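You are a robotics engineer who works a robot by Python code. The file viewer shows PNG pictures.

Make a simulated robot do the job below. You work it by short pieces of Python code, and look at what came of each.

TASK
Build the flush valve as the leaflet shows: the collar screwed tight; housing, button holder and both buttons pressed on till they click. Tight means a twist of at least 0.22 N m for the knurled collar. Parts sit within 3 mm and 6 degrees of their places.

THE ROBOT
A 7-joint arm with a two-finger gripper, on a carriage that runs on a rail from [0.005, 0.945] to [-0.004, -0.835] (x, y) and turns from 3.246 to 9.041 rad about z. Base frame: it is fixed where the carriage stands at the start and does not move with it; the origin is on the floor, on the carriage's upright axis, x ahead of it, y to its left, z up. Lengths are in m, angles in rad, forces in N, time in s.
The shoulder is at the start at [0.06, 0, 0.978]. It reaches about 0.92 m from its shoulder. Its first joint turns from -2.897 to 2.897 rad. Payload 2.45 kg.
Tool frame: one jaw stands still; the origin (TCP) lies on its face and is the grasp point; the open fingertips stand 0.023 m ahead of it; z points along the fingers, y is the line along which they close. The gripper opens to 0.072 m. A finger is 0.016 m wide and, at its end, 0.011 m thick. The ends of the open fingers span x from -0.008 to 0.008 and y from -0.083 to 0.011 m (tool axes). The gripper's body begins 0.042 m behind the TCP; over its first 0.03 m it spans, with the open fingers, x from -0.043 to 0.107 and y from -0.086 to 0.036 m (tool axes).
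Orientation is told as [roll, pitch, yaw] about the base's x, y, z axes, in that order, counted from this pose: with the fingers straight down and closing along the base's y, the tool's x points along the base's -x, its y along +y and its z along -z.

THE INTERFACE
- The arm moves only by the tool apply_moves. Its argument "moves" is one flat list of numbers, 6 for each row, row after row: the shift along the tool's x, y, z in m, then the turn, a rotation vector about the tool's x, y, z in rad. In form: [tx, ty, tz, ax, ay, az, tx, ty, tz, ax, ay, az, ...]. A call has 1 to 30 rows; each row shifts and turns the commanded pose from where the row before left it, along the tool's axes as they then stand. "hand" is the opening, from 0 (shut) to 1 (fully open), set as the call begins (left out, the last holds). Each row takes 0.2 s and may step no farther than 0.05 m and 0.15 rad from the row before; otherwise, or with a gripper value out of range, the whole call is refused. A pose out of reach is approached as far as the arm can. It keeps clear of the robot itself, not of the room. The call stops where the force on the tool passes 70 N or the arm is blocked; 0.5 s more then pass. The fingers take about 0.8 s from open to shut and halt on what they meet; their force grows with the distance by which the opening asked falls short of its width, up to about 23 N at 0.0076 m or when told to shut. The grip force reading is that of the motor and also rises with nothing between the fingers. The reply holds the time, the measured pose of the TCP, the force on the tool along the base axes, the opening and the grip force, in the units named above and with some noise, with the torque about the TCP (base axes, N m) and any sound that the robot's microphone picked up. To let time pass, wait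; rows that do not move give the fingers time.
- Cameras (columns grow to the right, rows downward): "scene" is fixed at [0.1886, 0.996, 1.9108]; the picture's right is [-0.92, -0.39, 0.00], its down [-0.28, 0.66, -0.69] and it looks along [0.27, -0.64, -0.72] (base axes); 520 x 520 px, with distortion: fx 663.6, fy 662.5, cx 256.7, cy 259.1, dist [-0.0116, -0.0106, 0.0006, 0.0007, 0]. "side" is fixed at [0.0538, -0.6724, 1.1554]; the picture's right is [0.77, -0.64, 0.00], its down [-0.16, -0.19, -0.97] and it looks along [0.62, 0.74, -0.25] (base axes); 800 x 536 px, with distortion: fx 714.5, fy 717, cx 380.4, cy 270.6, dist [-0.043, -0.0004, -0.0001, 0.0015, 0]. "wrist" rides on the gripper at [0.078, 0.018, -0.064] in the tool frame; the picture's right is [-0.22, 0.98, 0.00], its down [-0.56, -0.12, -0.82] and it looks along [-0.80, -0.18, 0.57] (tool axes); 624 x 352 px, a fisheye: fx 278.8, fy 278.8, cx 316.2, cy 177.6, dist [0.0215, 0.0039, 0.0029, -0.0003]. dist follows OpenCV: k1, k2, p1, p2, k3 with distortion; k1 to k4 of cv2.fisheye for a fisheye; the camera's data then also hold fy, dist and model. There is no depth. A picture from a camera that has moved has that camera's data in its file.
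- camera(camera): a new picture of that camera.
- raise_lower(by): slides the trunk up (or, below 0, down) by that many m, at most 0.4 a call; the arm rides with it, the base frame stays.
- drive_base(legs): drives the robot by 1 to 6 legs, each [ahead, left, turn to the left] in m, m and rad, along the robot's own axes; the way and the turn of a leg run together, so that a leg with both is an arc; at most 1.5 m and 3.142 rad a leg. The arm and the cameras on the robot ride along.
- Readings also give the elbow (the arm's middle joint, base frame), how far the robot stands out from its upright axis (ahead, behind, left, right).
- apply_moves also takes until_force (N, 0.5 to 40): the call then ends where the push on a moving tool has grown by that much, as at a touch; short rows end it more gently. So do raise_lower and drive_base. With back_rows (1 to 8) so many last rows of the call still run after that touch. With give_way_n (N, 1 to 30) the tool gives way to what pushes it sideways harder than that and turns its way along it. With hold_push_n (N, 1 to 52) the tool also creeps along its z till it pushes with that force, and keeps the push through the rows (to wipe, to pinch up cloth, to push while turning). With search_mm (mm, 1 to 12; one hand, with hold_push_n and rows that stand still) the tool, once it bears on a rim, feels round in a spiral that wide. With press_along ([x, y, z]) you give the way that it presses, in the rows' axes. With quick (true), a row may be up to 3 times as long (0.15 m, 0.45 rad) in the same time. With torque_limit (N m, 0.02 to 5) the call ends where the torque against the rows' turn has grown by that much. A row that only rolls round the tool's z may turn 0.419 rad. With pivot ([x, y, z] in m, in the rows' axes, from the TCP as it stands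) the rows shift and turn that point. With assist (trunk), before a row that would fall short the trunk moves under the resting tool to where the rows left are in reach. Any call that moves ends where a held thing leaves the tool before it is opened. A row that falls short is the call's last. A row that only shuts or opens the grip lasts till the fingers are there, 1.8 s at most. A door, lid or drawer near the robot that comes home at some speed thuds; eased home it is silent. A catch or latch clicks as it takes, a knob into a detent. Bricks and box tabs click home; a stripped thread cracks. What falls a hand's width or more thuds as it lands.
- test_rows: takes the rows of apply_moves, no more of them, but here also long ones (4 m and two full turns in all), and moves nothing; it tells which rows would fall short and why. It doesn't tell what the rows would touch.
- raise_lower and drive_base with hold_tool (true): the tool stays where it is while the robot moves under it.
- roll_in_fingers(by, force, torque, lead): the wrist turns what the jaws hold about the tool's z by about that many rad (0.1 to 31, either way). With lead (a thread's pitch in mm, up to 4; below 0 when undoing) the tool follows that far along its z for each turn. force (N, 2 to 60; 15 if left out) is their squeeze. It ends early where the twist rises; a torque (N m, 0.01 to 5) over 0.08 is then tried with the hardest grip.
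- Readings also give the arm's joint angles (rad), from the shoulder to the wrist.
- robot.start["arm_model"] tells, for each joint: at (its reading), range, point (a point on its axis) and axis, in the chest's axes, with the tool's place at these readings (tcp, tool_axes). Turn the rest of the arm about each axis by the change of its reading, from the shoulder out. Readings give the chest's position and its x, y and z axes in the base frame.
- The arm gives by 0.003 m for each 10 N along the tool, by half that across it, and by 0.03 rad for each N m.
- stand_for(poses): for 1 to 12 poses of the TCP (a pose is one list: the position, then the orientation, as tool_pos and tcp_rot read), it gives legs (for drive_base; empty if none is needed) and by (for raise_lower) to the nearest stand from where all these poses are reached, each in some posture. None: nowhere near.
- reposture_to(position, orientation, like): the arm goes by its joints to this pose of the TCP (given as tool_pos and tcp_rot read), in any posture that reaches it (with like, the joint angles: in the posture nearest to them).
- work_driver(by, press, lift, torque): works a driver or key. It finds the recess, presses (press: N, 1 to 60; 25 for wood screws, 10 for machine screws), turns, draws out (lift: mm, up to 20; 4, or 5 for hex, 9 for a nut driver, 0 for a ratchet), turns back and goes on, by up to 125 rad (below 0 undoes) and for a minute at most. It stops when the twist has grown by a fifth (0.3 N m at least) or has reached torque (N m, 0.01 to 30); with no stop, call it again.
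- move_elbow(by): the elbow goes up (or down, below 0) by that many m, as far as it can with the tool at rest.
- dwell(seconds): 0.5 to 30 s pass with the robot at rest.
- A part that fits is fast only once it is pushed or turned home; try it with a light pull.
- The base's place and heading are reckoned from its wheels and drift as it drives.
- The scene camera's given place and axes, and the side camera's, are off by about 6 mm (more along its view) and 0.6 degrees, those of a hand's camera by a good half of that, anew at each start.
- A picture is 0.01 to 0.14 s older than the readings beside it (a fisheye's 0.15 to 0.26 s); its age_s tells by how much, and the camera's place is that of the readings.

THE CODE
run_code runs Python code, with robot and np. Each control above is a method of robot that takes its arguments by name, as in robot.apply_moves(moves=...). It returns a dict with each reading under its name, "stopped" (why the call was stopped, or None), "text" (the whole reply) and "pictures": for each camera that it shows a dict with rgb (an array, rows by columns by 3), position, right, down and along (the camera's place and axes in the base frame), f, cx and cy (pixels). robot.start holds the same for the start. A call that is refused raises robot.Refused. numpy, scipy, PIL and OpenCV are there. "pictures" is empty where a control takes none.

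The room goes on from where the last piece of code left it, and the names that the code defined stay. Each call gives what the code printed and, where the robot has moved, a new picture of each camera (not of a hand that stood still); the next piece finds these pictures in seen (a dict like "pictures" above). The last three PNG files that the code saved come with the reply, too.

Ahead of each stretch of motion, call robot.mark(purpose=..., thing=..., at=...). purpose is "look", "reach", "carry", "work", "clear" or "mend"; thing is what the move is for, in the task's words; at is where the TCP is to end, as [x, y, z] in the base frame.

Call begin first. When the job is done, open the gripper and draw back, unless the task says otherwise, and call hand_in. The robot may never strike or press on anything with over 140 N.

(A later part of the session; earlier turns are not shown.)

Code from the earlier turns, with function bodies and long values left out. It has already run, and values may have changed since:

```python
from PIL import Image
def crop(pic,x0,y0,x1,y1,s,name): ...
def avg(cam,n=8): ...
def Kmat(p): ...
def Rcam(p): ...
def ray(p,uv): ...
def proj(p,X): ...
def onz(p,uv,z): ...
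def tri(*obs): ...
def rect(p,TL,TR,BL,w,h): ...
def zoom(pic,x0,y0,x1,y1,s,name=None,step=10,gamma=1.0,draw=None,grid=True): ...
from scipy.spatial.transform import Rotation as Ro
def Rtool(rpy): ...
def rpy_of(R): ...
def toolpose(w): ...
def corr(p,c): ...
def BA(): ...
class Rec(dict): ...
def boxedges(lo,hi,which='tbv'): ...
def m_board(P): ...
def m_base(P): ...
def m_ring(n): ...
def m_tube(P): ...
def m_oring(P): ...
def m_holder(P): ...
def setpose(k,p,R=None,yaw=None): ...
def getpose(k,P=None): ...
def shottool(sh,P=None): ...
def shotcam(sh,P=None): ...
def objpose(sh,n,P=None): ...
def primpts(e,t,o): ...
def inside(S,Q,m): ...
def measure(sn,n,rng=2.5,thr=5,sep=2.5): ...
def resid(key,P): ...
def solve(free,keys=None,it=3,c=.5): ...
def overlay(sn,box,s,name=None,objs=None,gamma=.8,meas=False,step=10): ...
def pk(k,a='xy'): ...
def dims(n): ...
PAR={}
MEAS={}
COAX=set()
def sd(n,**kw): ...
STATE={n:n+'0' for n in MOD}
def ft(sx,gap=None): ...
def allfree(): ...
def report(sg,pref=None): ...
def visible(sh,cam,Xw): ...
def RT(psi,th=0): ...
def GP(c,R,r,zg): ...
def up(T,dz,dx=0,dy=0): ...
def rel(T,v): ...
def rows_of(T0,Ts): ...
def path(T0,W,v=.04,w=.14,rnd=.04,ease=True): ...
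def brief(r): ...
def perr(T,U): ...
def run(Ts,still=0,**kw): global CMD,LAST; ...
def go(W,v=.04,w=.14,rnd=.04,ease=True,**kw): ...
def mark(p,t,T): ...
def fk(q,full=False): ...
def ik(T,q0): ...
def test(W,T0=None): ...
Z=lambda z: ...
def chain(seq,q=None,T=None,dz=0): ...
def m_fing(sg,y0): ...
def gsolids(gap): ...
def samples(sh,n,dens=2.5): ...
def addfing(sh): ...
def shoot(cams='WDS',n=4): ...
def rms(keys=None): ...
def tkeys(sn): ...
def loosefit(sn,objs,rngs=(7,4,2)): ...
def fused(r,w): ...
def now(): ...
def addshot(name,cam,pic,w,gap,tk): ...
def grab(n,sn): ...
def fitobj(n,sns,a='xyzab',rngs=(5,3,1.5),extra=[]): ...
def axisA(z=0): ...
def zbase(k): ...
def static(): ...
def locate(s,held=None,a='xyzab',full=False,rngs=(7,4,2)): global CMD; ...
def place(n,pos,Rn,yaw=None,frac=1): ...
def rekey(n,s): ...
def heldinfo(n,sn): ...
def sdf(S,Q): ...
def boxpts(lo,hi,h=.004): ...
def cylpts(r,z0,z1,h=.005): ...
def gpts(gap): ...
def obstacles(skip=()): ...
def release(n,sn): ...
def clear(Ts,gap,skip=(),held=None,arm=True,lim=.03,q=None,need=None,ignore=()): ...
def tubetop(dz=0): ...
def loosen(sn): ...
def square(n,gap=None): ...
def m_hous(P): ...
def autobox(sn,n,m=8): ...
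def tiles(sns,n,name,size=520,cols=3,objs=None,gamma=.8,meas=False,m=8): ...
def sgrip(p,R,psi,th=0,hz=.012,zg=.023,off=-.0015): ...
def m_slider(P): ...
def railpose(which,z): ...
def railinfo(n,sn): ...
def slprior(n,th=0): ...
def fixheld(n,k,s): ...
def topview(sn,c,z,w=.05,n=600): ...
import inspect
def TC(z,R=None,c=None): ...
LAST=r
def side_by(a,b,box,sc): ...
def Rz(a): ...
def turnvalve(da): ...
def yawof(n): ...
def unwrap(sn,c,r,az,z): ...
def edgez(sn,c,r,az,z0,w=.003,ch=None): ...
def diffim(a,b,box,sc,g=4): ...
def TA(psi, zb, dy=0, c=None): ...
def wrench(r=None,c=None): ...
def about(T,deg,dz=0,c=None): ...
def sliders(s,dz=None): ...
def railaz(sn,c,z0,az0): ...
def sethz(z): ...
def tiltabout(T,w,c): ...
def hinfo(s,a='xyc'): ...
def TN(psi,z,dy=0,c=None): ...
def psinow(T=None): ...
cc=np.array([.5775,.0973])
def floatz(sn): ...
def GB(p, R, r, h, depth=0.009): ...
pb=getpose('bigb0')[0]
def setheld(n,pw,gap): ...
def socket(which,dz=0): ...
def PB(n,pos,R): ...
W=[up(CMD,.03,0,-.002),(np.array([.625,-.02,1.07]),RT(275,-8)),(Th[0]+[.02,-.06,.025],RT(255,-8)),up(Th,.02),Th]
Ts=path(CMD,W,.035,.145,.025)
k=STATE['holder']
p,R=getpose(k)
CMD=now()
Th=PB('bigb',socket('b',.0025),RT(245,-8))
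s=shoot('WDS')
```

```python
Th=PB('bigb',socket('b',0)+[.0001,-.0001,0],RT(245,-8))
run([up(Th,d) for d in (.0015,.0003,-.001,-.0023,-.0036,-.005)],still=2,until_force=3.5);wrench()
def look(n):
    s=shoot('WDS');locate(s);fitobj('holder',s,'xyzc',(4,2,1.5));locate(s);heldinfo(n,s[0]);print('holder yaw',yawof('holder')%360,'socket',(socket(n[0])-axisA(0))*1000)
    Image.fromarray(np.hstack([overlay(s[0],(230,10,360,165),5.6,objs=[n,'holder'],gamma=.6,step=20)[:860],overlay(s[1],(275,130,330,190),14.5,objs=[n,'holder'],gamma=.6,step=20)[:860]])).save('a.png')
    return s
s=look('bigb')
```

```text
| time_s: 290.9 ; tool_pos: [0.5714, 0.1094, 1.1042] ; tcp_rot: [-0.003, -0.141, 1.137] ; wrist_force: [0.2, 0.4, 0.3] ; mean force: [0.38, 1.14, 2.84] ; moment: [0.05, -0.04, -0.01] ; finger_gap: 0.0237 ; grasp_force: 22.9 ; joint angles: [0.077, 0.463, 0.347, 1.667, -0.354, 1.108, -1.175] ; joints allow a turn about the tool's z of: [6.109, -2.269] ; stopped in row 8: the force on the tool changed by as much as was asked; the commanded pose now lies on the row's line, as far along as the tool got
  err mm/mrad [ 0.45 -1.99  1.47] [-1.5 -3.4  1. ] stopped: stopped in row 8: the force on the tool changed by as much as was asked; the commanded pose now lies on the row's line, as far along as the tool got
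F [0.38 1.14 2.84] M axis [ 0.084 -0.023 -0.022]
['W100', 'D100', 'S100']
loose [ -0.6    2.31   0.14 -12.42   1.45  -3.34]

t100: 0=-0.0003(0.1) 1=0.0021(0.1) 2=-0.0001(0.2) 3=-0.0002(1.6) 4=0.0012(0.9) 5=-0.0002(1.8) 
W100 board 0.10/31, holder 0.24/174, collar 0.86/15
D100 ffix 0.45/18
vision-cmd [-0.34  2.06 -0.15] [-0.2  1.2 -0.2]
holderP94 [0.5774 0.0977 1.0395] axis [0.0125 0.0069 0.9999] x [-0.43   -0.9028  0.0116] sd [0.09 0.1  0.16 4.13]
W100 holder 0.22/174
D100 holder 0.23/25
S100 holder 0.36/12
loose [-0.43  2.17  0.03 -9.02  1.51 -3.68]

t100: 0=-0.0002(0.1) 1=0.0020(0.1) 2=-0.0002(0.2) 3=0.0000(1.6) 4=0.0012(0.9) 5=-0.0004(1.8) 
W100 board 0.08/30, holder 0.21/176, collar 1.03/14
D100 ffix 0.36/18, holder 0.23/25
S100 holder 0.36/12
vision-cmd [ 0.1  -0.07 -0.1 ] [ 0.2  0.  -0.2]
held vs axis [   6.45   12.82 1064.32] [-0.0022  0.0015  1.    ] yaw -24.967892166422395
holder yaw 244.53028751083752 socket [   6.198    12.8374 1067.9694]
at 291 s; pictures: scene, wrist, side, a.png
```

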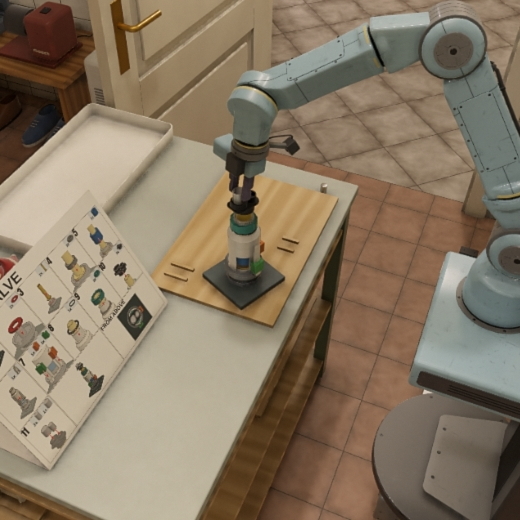

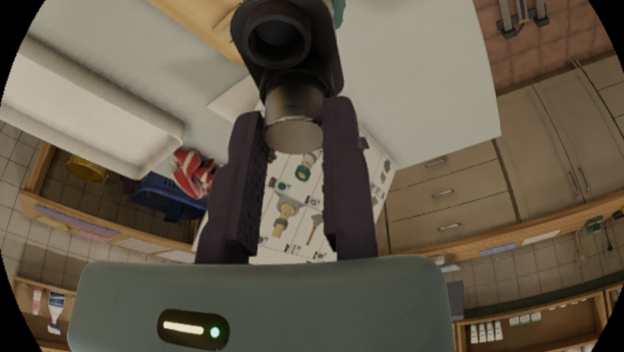

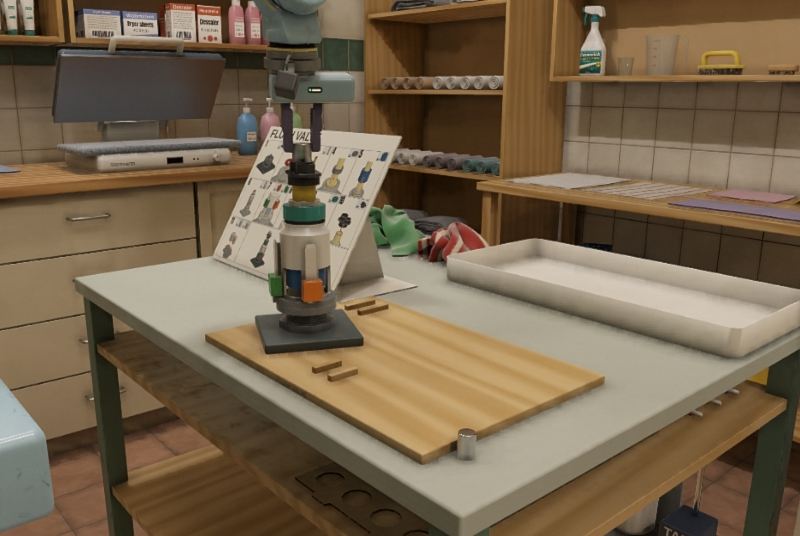

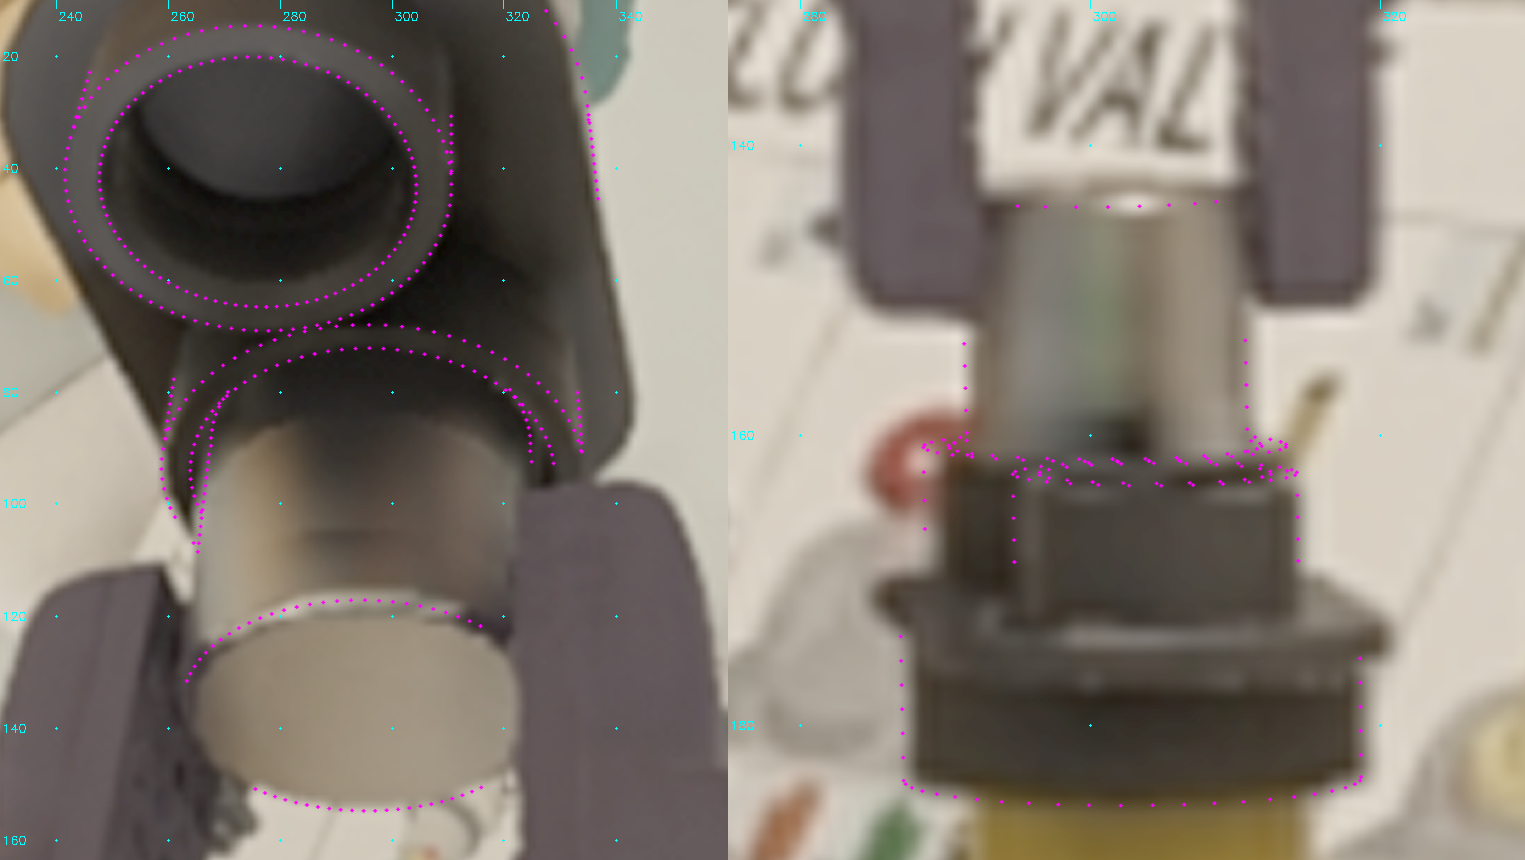

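```python
Tp=up(CMD,0,0,.0004)
mark('work','big button',up(Tp,-.009))
run([up(Tp,-d) for d in np.arange(.001,.0165,.0015)],until_force=10);wrench()
s=look('bigb')
```

```text
| time_s: 293.8 ; tool_pos: [0.5704, 0.1095, 1.0929] ; tcp_rot: [-0.005, -0.141, 1.137] ; wrist_force: [1.2, 0.3, 0.5] ; moment: [0.05, -0.07, 0.0] ; finger_gap: 0.0237 ; grasp_force: 22.9 ; joint angles: [0.075, 0.473, 0.347, 1.682, -0.349, 1.077, -1.162] ; joints allow a turn about the tool's z of: [6.109, -2.269] ; heard: pop, snap ; stopped in row 11: the force on the tool changed by as much as was asked; the commanded pose now lies on the row's line, as far along as the tool got
  err mm/mrad [-0.6  -2.07  6.12] [ 0.2 -2.6  0.3] stopped: stopped in row 11: the force on the tool changed by as much as was asked; the commanded pose now lies on the row's line, as far along as the tool got
F [1.2 0.3 0.5] M axis [ 0.056 -0.066 -0.017]
['W101', 'D101', 'S101']
loose [-0.03  1.73 -0.99  8.83 -2.21  3.08]

t101: 0=-0.0000(0.1) 1=0.0019(0.2) 2=-0.0009(0.2) 3=0.0029(1.5) 4=-0.0011(0.9) 5=0.0002(1.9) 
W101 board 0.29/31, tube 1.08/1, hous 0.56/6, holder 0.86/109, collar 0.69/21
D101 ffix 0.54/18
vision-cmd [-0.01  1.9  -0.86] [ 2.9 -1.1  0.2]
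holderP94 [0.5771 0.0971 1.0399] axis [0.0125 0.0069 0.9999] x [-0.4097 -0.9121  0.0114] sd [0.1  0.11 0.16 4.72]
W101 holder 0.43/92
D101 holder 0.32/27
S101 holder 0.32/10
loose [ 0.45  2.06 -1.32 14.26 -2.24  1.28]

t101: 0=0.0002(0.1) 1=0.0020(0.1) 2=-0.0011(0.2) 3=0.0037(1.5) 4=-0.0012(0.9) 5=0.0000(1.8) 
W101 board 0.25/31, tube 2.52/1, hous 1.50/9, holder 0.63/109, collar 0.63/22
D101 ffix 0.45/18, holder 0.32/27
S101 holder 0.32/10
vision-cmd [ 0.19  0.15 -0.21] [ 0.8 -0.1 -0.2]
held vs axis [   6.19   13.35 1053.4 ] [-0.006  -0.0024  1.    ] yaw -24.950551512136514
holder yaw 245.81101304950244 socket [   5.6282   12.3423 1068.4035]
at 294 s; pictures: scene, wrist, side, a.png
```

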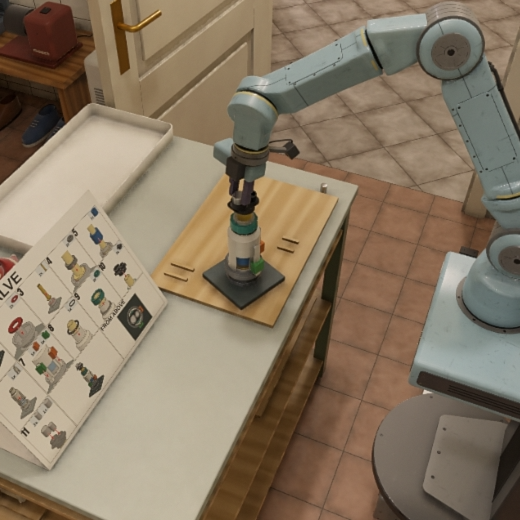

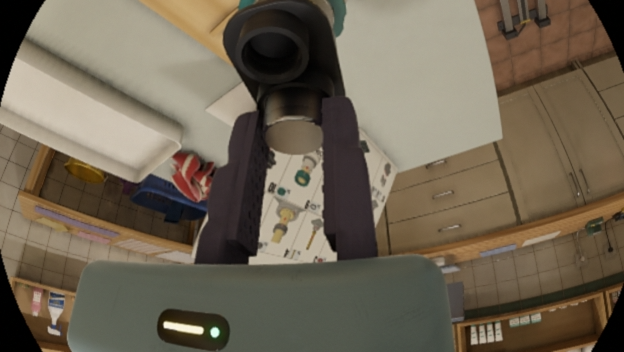

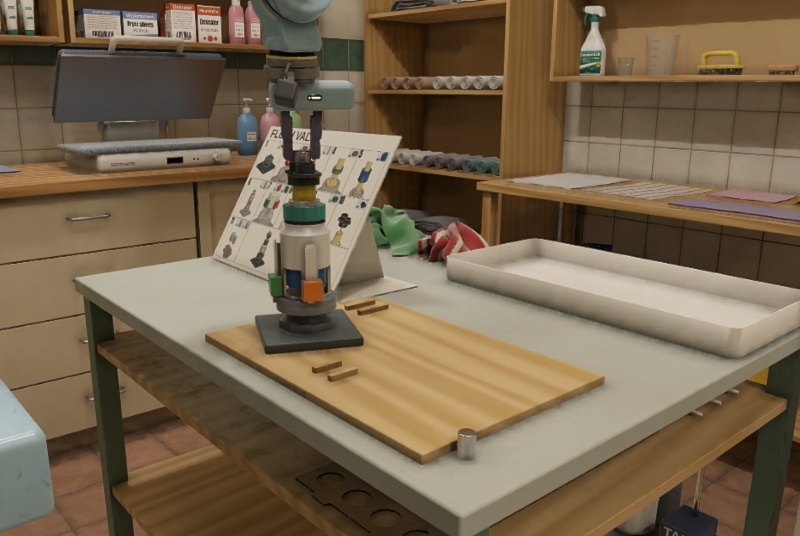

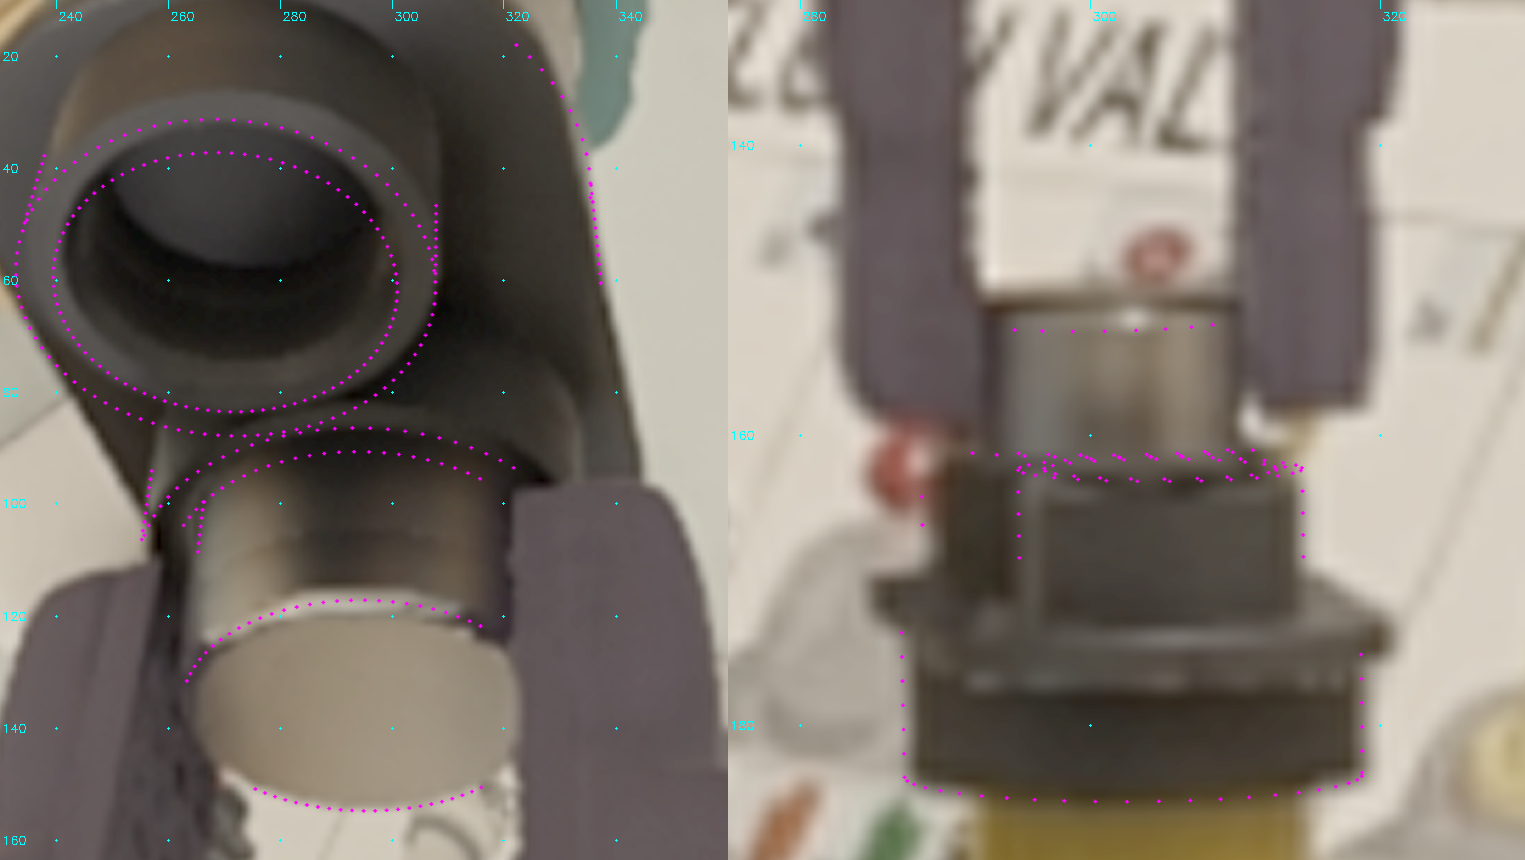

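```python
print(LAST['text'])
k=STATE['holder'];p,R=getpose(k);setpose(k,(0,.0005,1.0395-PAR['board0:z']),Rz(np.radians(-1.2))@R)
for kk,v in zip(tkeys('W101'),(0,.002,.0008,0,0,0)): PAR[kk]=v
for key in list(MEAS):
    if key[0] in('W101','D101','S101'): MEAS.pop(key)
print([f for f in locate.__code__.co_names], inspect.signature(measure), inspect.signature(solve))
box=(255,140,355,330)
Image.fromarray(np.hstack([diffim('D99','D100',box,6),diffim('D100','D101',box,6)])).save('b.png')
Image.fromarray(overlay('W101',(220,0,360,165),5.6,objs=['bigb','holder'],gamma=.6,step=20)).save('a.png')
hinfo(s);print(floatz('D100'),floatz('D101'))
```

```text
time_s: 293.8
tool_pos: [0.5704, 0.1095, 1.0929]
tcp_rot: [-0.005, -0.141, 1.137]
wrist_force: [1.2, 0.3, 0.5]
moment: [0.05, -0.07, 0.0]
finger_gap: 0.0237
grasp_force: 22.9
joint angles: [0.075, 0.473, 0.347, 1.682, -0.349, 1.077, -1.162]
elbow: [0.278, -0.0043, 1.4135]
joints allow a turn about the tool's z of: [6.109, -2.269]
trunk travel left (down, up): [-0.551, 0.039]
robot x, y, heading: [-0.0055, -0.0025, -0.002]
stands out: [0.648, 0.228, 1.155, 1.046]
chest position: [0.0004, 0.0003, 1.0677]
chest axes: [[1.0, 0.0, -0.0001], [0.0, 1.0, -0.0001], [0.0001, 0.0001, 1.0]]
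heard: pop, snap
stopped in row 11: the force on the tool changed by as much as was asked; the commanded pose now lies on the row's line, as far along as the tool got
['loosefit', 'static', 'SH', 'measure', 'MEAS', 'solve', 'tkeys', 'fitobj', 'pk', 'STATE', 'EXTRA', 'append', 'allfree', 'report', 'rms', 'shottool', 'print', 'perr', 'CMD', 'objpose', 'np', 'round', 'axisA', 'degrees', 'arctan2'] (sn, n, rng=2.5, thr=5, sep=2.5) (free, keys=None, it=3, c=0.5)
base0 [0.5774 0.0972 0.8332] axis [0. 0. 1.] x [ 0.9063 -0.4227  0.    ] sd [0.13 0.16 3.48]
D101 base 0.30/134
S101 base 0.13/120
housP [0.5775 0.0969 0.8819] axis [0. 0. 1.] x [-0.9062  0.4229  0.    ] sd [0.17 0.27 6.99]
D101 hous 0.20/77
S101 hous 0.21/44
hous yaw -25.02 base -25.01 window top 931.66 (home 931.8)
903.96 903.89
at 294 s; pictures: b.png, a.png
```

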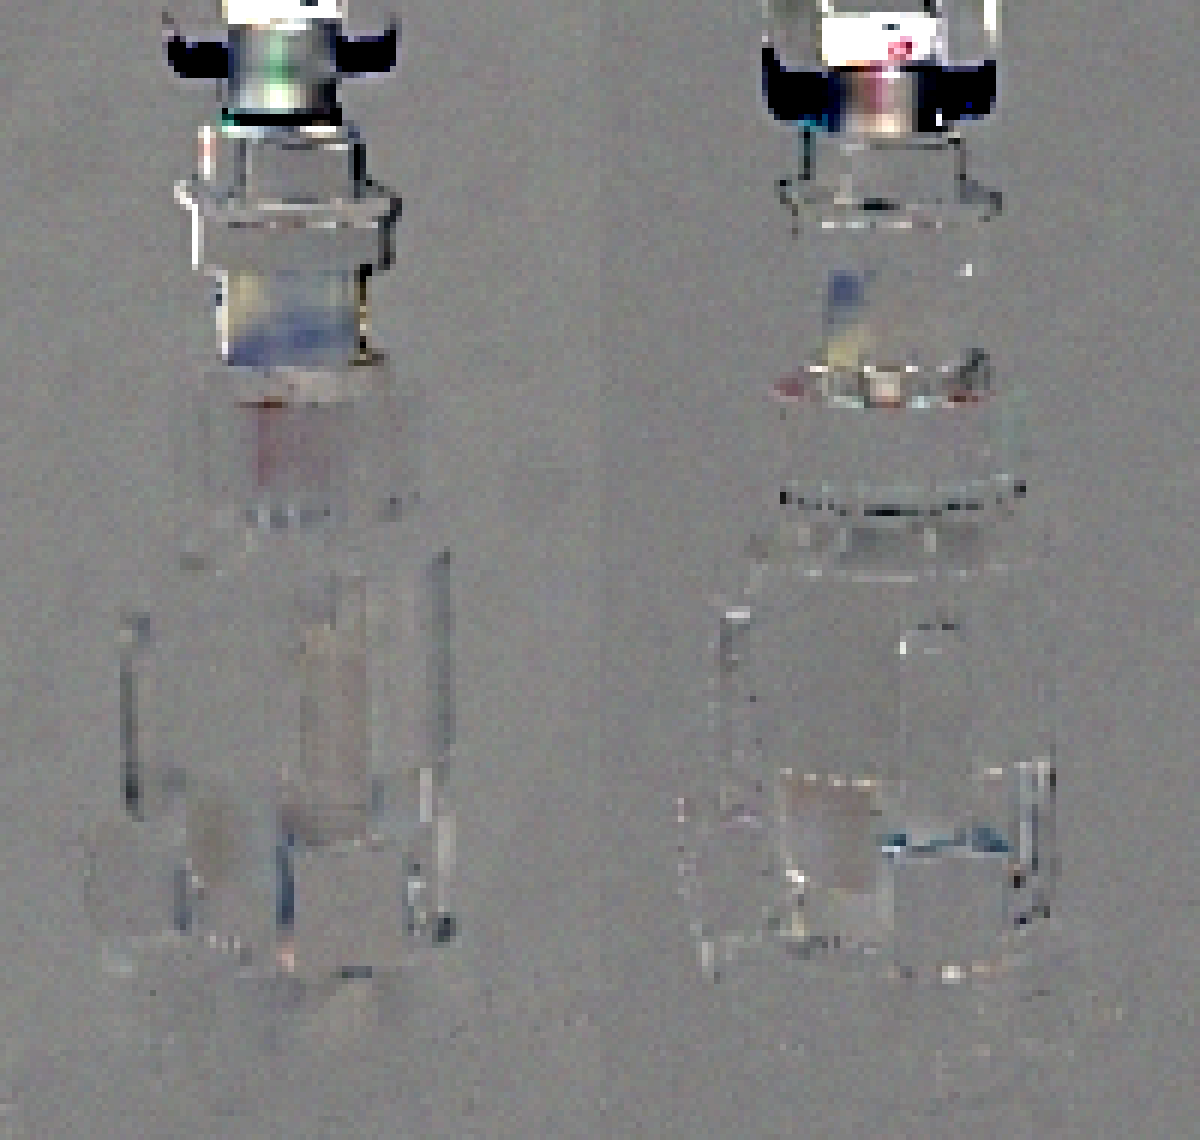

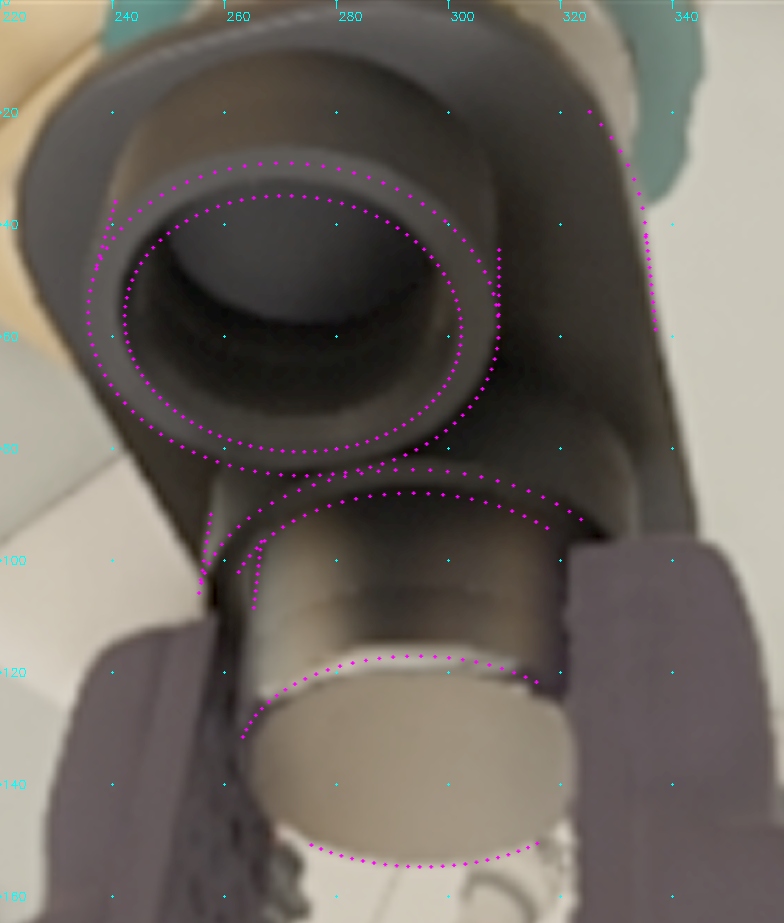

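```python
CMD=up(now(),.0008,0,.002);Tp=up(CMD,0,.0002,0)
def holderz(sn): return edgez(sn,cc,.0206,np.arange(216,256,1.),1.040,.004,0)
mark('work','big button',up(Tp,.003))
run([up(Tp,.0015),up(Tp,.003)],still=2);wrench()
s=shoot('WDS');hinfo(s);print('float',floatz('D101'),floatz(s[1]),'holder',holderz('D101'),holderz(s[1]))
Image.fromarray(np.hstack([side_by('D101',s[1],(260,135,345,325),5),diffim('D101',s[1],(260,135,345,325),5)])).save('a.png')
Image.fromarray(side_by('W101',s[0],(210,0,370,165),5)).save('b.png')
```

```text
| time_s: 294.6 ; tool_pos: [0.571, 0.1091, 1.0968] ; tcp_rot: [-0.003, -0.141, 1.137] ; wrist_force: [-0.1, 0.3, -2.8] ; mean force: [0.0, -0.21, -2.27] ; moment: [0.03, 0.03, 0.04] ; finger_gap: 0.0237 ; grasp_force: 23.1 ; joint angles: [0.075, 0.471, 0.346, 1.677, -0.351, 1.086, -1.168] ; joints allow a turn about the tool's z of: [6.109, -2.269]
  err mm/mrad [-0.   -2.08 -0.68] [0.3 1.1 0.9] stopped: None
F [ 0.   -0.21 -2.27] M axis [0.003 0.015 0.041]
['W102', 'D102', 'S102']
base0 [0.5774 0.0972 0.8332] axis [0. 0. 1.] x [ 0.9063 -0.4226  0.    ] sd [0.13 0.16 3.47]
D102 base 0.30/133
S102 base 0.12/121
housP [0.5775 0.0967 0.8819] axis [0. 0. 1.] x [-0.9086  0.4177  0.    ] sd [0.16 0.27 6.69]
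D102 hous 0.17/79
S102 hous 0.21/45
hous yaw -24.69 base -25.0 window top 931.77 (home 931.8)
float 903.89 905.97 holder 1039.52 1041.47
at 295 s; pictures: scene, wrist, side, a.png, b.png
```

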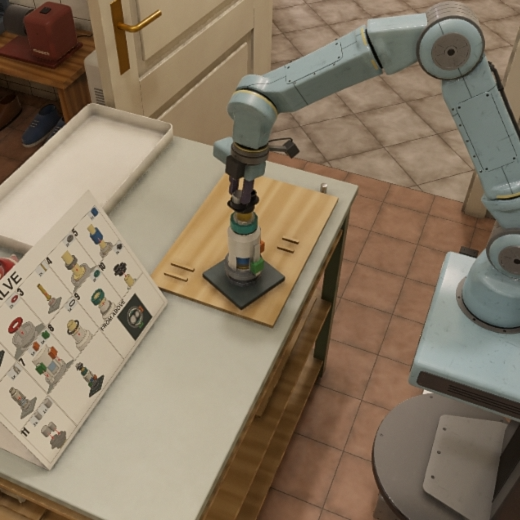

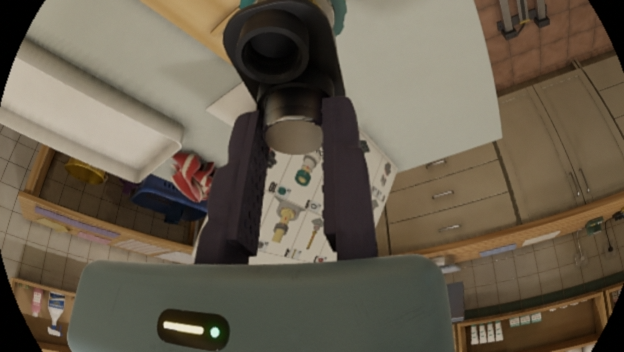

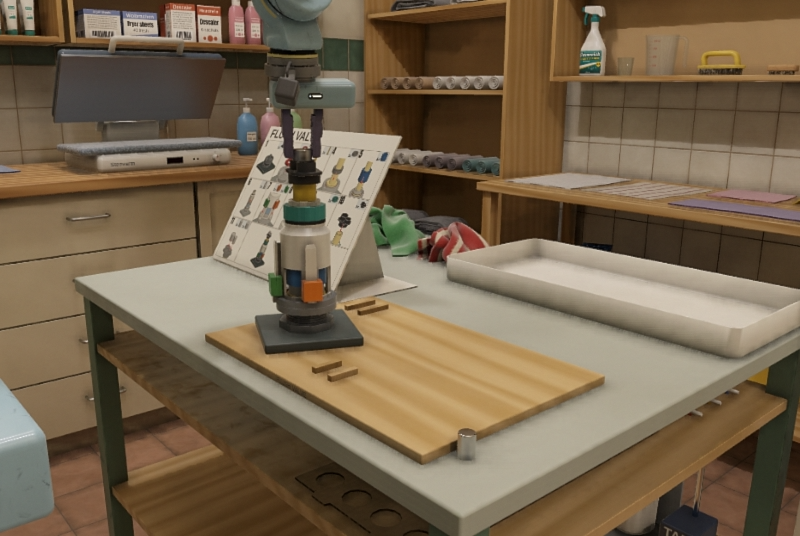

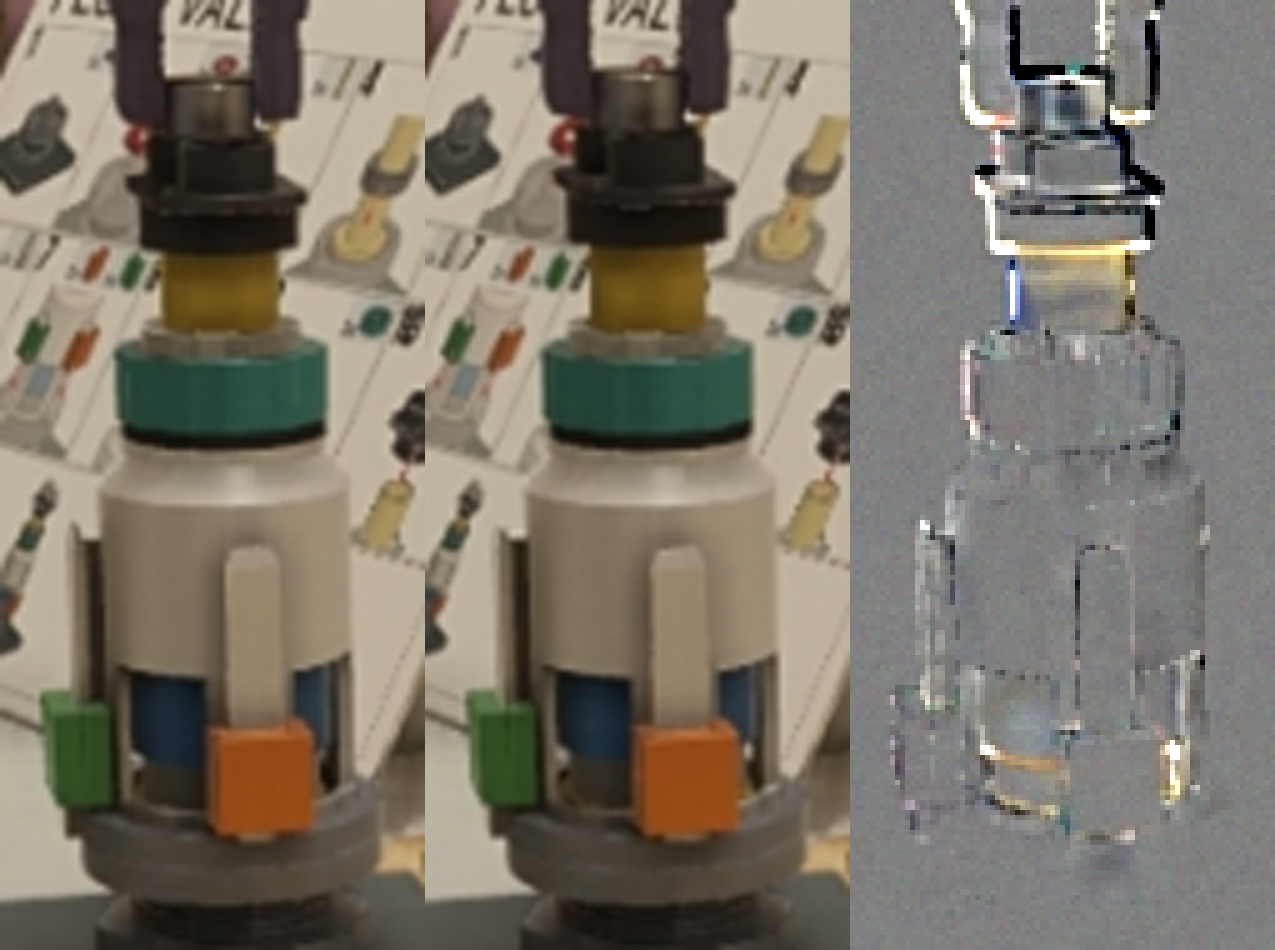

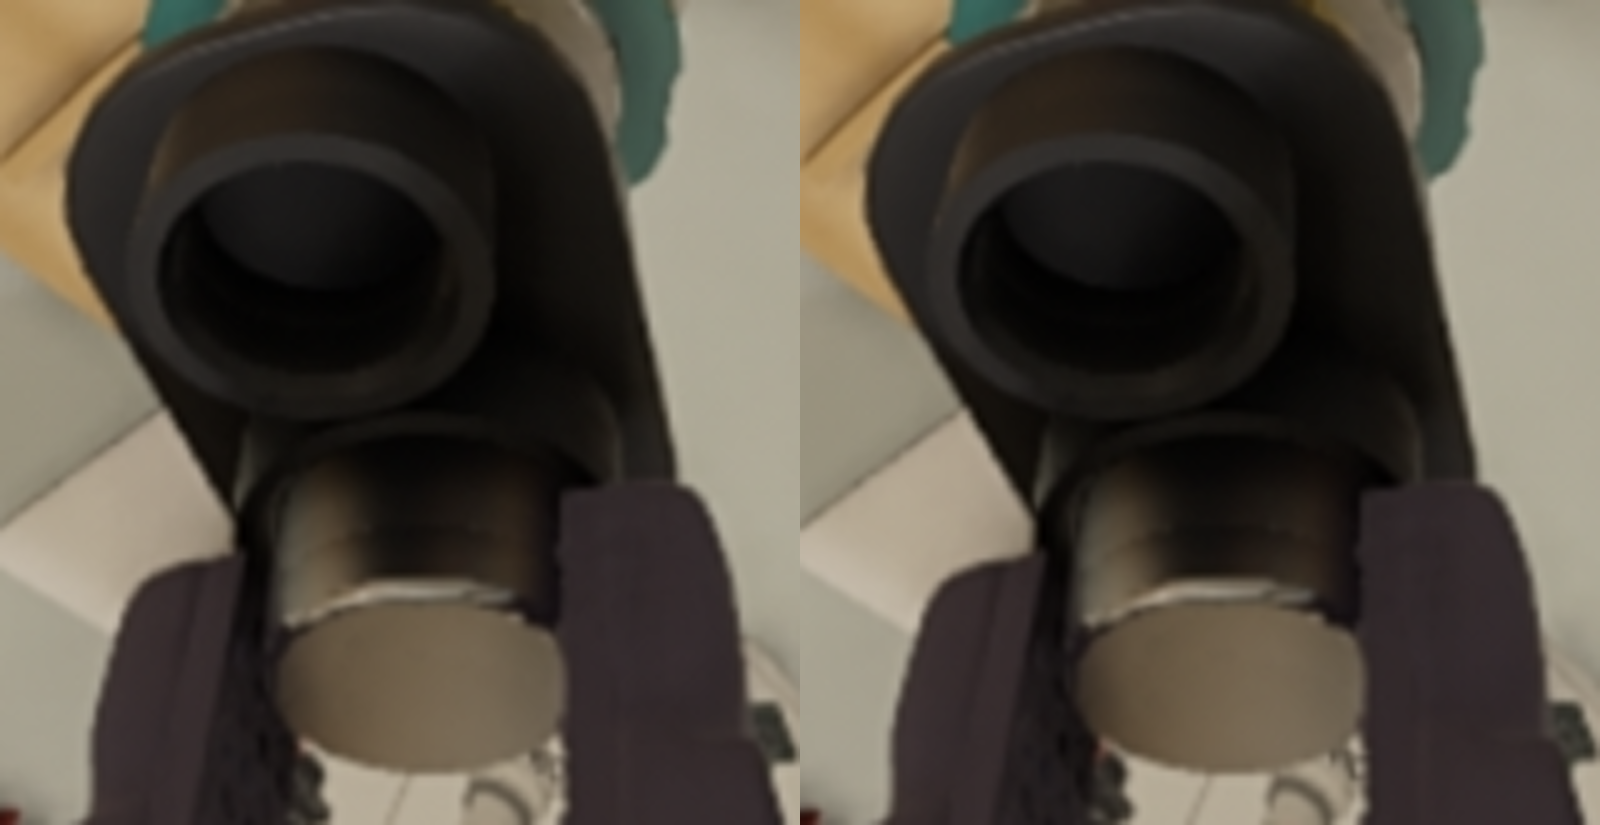

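```python
Tp=up(Tp,0,-.0003,0)
mark('work','big button',Tp)
run([up(Tp,.001),up(Tp,-.0008)],still=2);wrench()
s=shoot('WDS');print('float',floatz(s[1]),'holder',holderz(s[1]))
assert abs(floatz(s[1])-904)<.6 and 'heard' not in LAST['text']
for kk,v in zip(tkeys(s[0]),(0,.002,.0008,0,0,0)): PAR[kk]=v
Tv=up(Tp,0)
ps_=socket('b',-.0137);setpose('bigbP',(ps_[0]-cc[0],ps_[1]-cc[1],ps_[2]-PAR['board0:z']),yaw=0);COAX.add('bigbP');STATE['bigb']='bigbP'
psb=getpose('smallb0')[0];rs=.0085;Rs=RT(262,-8)
Tg=GB(psb,Rs,rs,.026,.008);pre=up(rel(Tg,(0,.006,0)),.025)
Ts0=[rel(Tv,(0,.0003,0)),rel(Tv,(0,.0018,0)),rel(up(Tv,.002),(0,.005,0))]
W=[rel(up(Tv,.035),(0,.006,0)),(np.array([.54,-.03,1.11]),RT(252,-8)),up(pre,.06,.003,.01),pre]
Ts=Ts0+path(Ts0[-1],W,.035,.14,.02)
clear(Ts[2:],.036,need=.002,lim=.04)
mark('clear','big button',W[0])
mark('reach','small button',Tg)
run(Ts,still=2,hand=.037/.072)
s=shoot('WDS');locate(s)
fitobj('smallb',s,'xy',extra=['smallb.ro','smallb.h']);print(PAR['smallb.ro'],PAR['smallb.h'])
fitobj('holder',s[1:],'xyzc',(3,2,1.5));print(yawof('holder')%360)
tiles(s,'smallb','a.png',objs=['smallb'],m=20);tiles(s[1:],'holder','b.png',objs=['holder','tube','bigb'],m=20,cols=2,gamma=.6)
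```

```text
| time_s: 295.5 ; tool_pos: [0.5701, 0.1106, 1.0942] ; tcp_rot: [-0.005, -0.139, 1.137] ; wrist_force: [-0.4, 0.2, 2.0] ; mean force: [0.24, 0.59, 1.95] ; moment: [0.0, -0.01, 0.0] ; finger_gap: 0.0237 ; grasp_force: 22.3 ; joint angles: [0.073, 0.473, 0.346, 1.682, -0.351, 1.077, -1.162] ; joints allow a turn about the tool's z of: [6.109, -2.269]
  err mm/mrad [-0.08 -0.99  0.55] [-1.5  0.3  0.8] stopped: None
F [0.24 0.59 1.95] M axis [ 0.026  0.004 -0.008]
['W103', 'D103', 'S103']
float 903.67 holder 1039.53
q [ 0.78  0.83  0.29  1.78 -0.33  0.72 -2.08] ikerr 0.000 minq6 0.72 n 18 ffix-bigb 4.7@0; ffix-holder 5.6@0; fmov-bigb 5.7@1; fmov-holder 6.3@0; ffix-smallb 18.2@17; ffix-tube 21.2@0; fmov-tube 21.6@0; fmov-smallb 22.0@17; ffix-board 33.1@17; fmov-board 34.3@17
| time_s: 300.3 ; tool_pos: [0.4998, -0.2669, 0.8862] ; tcp_rot: [0.002, -0.143, 1.428] ; wrist_force: [0.1, -0.2, -0.2] ; mean force: [0.06, -0.15, -0.19] ; moment: [-0.01, -0.03, 0.01] ; finger_gap: 0.0368 ; grasp_force: 0.1 ; joint angles: [0.789, 0.829, 0.288, 1.772, -0.33, 0.731, -2.087] ; joints allow a turn about the tool's z of: [6.283, -1.396]
  err mm/mrad [ 0.48 -3.88  0.22] [ 3.7  0.8 -2.3] stopped: None
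['W104', 'D104', 'S104']
loose [-0.3  -0.53 -0.25  1.97 -3.74  1.16]

t104: 0=-0.0004(0.1) 1=-0.0006(0.2) 2=0.0003(0.2) 3=0.0002(0.9) 4=-0.0018(0.9) 5=0.0002(0.8) 
W104 board 0.45/225, base 0.23/9, smallb 0.69/69
D104 ffix 0.12/20
vision-cmd [ 0.05 -4.43  0.57] [ 3.9 -1.  -2. ]
smallb0 [ 0.5137 -0.2614  0.8204] axis [0. 0. 1.] x [1. 0. 0.] sd [0.11 0.15 0.07 0.2 ]
W104 smallb 0.46/68
D104 smallb 0.33/33
S104 smallb 0.29/6
0.008778436214678236 0.025829370801993722
holderP94 [0.5778 0.0978 1.0395] axis [0.0126 0.0066 0.9999] x [-0.4323 -0.9016  0.0114] sd [ 0.31  0.44  0.19 15.92]
D104 holder 0.10/24
S104 holder 0.13/11
244.38198495359785
at 300 s; pictures: scene, wrist, side, a.png, b.png
```

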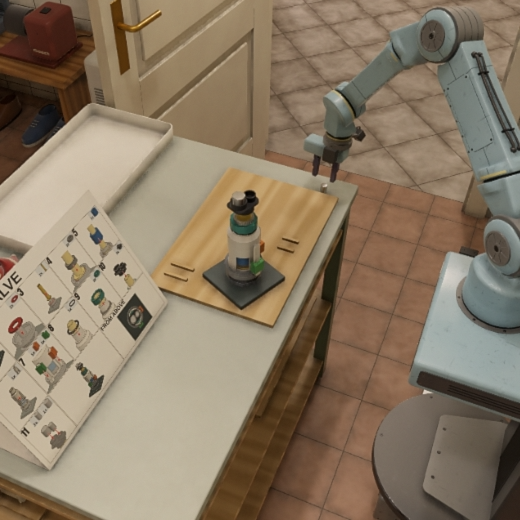

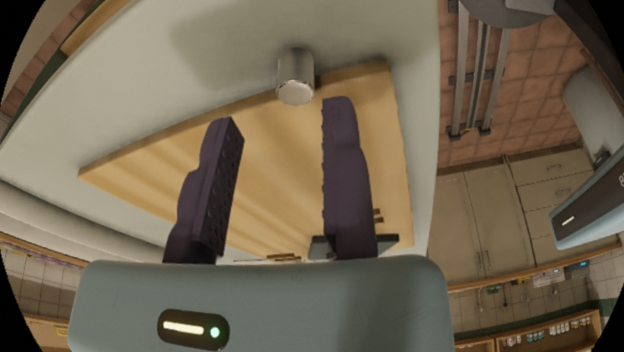

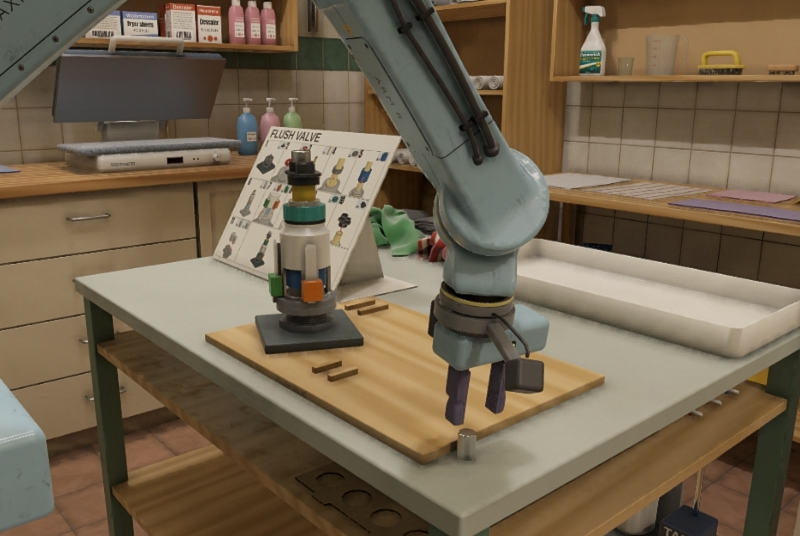

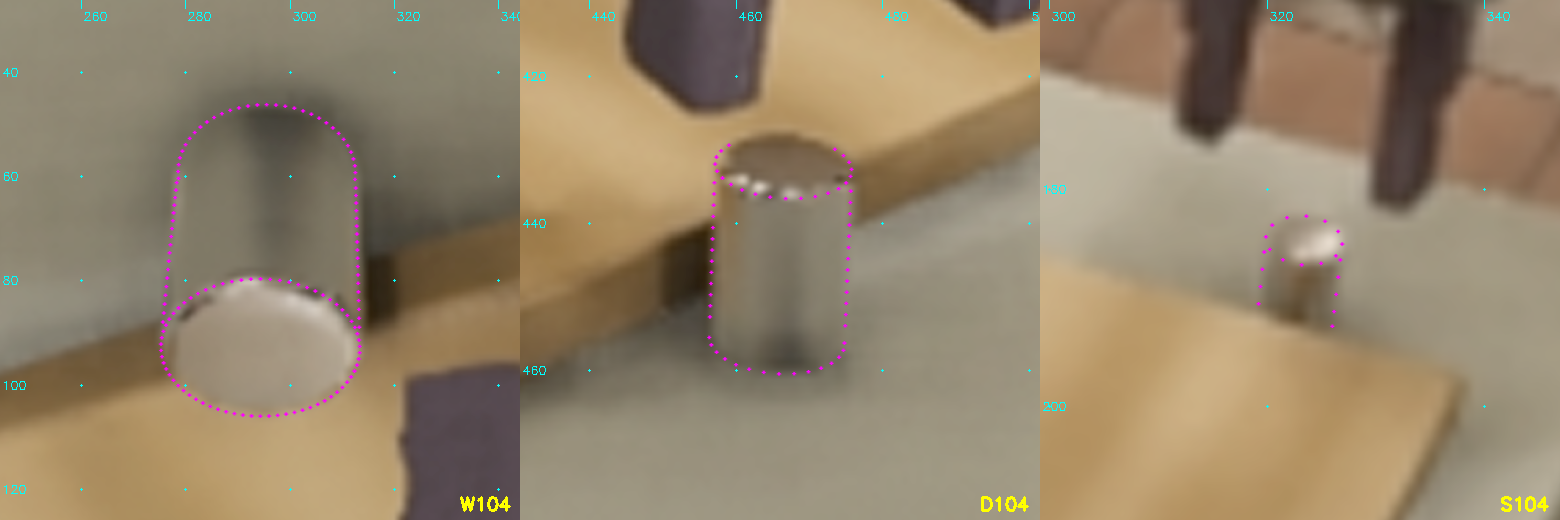

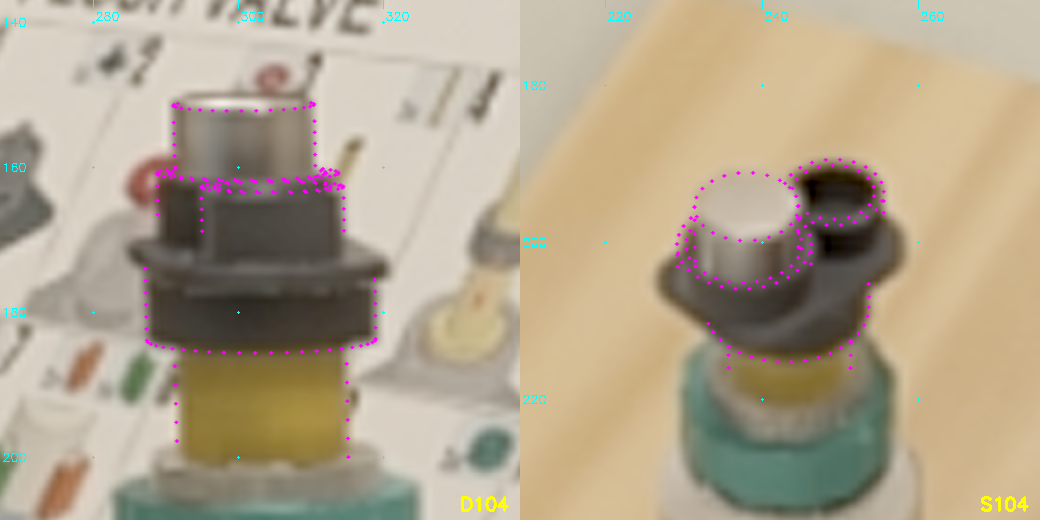

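```python
psb=getpose('smallb0')[0];rs=.0084
Tg=GB(psb,Rs,rs,.0258,.0085)
mark('reach','small button',Tg)
go([rel(Tg,(.001,.0045,-.005)),rel(Tg,(.001,.003,-.0008))],.014,.14,.004,hand=.030/.072,still=2)
s=shoot('WD');locate(s);print('button in tool',(psb+Z(.0173)-CMD[0])@CMD[1])
run([rel(Tg,(0,.0006,0)),rel(Tg,(0,-.0001,0))],still=2,hand=0)
s=shoot('WDS');locate(s);fitobj('smallb',s,'xy',(3,2,1.5));psb=getpose('smallb0')[0]
grab('smallb',s[0]);setheld('smallb',psb,LAST['finger_gap']);fixheld('smallb',STATE['smallb'],s)
tiles(s[:2],'smallb','a.png',objs=['smallb'],m=20,cols=2)
```

```text
| time_s: 301.6 ; tool_pos: [0.5036, -0.2615, 0.8589] ; tcp_rot: [-0.004, -0.136, 1.431] ; wrist_force: [-0.6, 0.0, 0.1] ; mean force: [-0.06, -0.21, 0.19] ; moment: [0.0, 0.0, -0.02] ; finger_gap: 0.0294 ; grasp_force: 0.0 ; joint angles: [0.766, 0.878, 0.272, 1.777, -0.326, 0.658, -2.047] ; joints allow a turn about the tool's z of: [6.283, -1.396]
  err mm/mrad [ 0.8   2.99 -1.86] [-4.1 -3.3 -1.4] stopped: None
['W105', 'D105']
loose [-1.3  -0.43  0.35 -4.91 -2.85  0.37]

t105: 0=-0.0011(0.1) 1=-0.0003(0.2) 2=0.0002(0.2) 3=-0.0003(1.7) 4=-0.0014(0.9) 5=0.0007(1.0) 
W105 board 0.49/168, smallb 0.42/90
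D105 ffix 0.10/20
vision-cmd [-0.33  2.67 -1.65] [-4.3 -4.7 -0.6]
button in tool [ 0.0013 -0.012   0.0219]
| time_s: 302.5 ; tool_pos: [0.5053, -0.2623, 0.86] ; tcp_rot: [0.01, -0.139, 1.427] ; wrist_force: [0.1, 0.3, -0.3] ; mean force: [0.06, 0.15, -0.12] ; moment: [0.02, 0.01, -0.02] ; finger_gap: 0.016 ; grasp_force: 22.5 ; joint angles: [0.763, 0.885, 0.271, 1.754, -0.333, 0.693, -2.058] ; joints allow a turn about the tool's z of: [6.283, -1.396]
  err mm/mrad [-0.54  0.98 -0.37] [ 1.3  9.6 -2. ] stopped: None
['W106', 'D106', 'S106']
loose [ 0.42 -1.05  0.21 -2.   -4.34  1.39]

t106: 0=0.0005(0.1) 1=-0.0008(0.2) 2=0.0001(0.2) 3=-0.0003(1.6) 4=-0.0031(0.9) 5=0.0004(1.0) 
W106 board 0.41/187, smallb 0.37/51
D106 ffix 0.19/20
vision-cmd [-0.01  0.15 -0.24] [ 1.   6.5 -1.6]
smallb0 [ 0.5137 -0.2613  0.8204] axis [0. 0. 1.] x [1. 0. 0.] sd [0.08 0.1 ]
W106 smallb 0.35/49
D106 smallb 0.47/18
S106 smallb 0.25/3
standing pose in tool [ 0.0024 -0.0086  0.0398]
(array([ 0.0024, -0.008 ,  0.0398]), array([[ 0.    , -0.9903, -0.1392],
       [-1.    ,  0.    ,  0.    ],
       [ 0.    ,  0.1392, -0.9903]]))
at 303 s; pictures: scene, wrist, side, a.png
```

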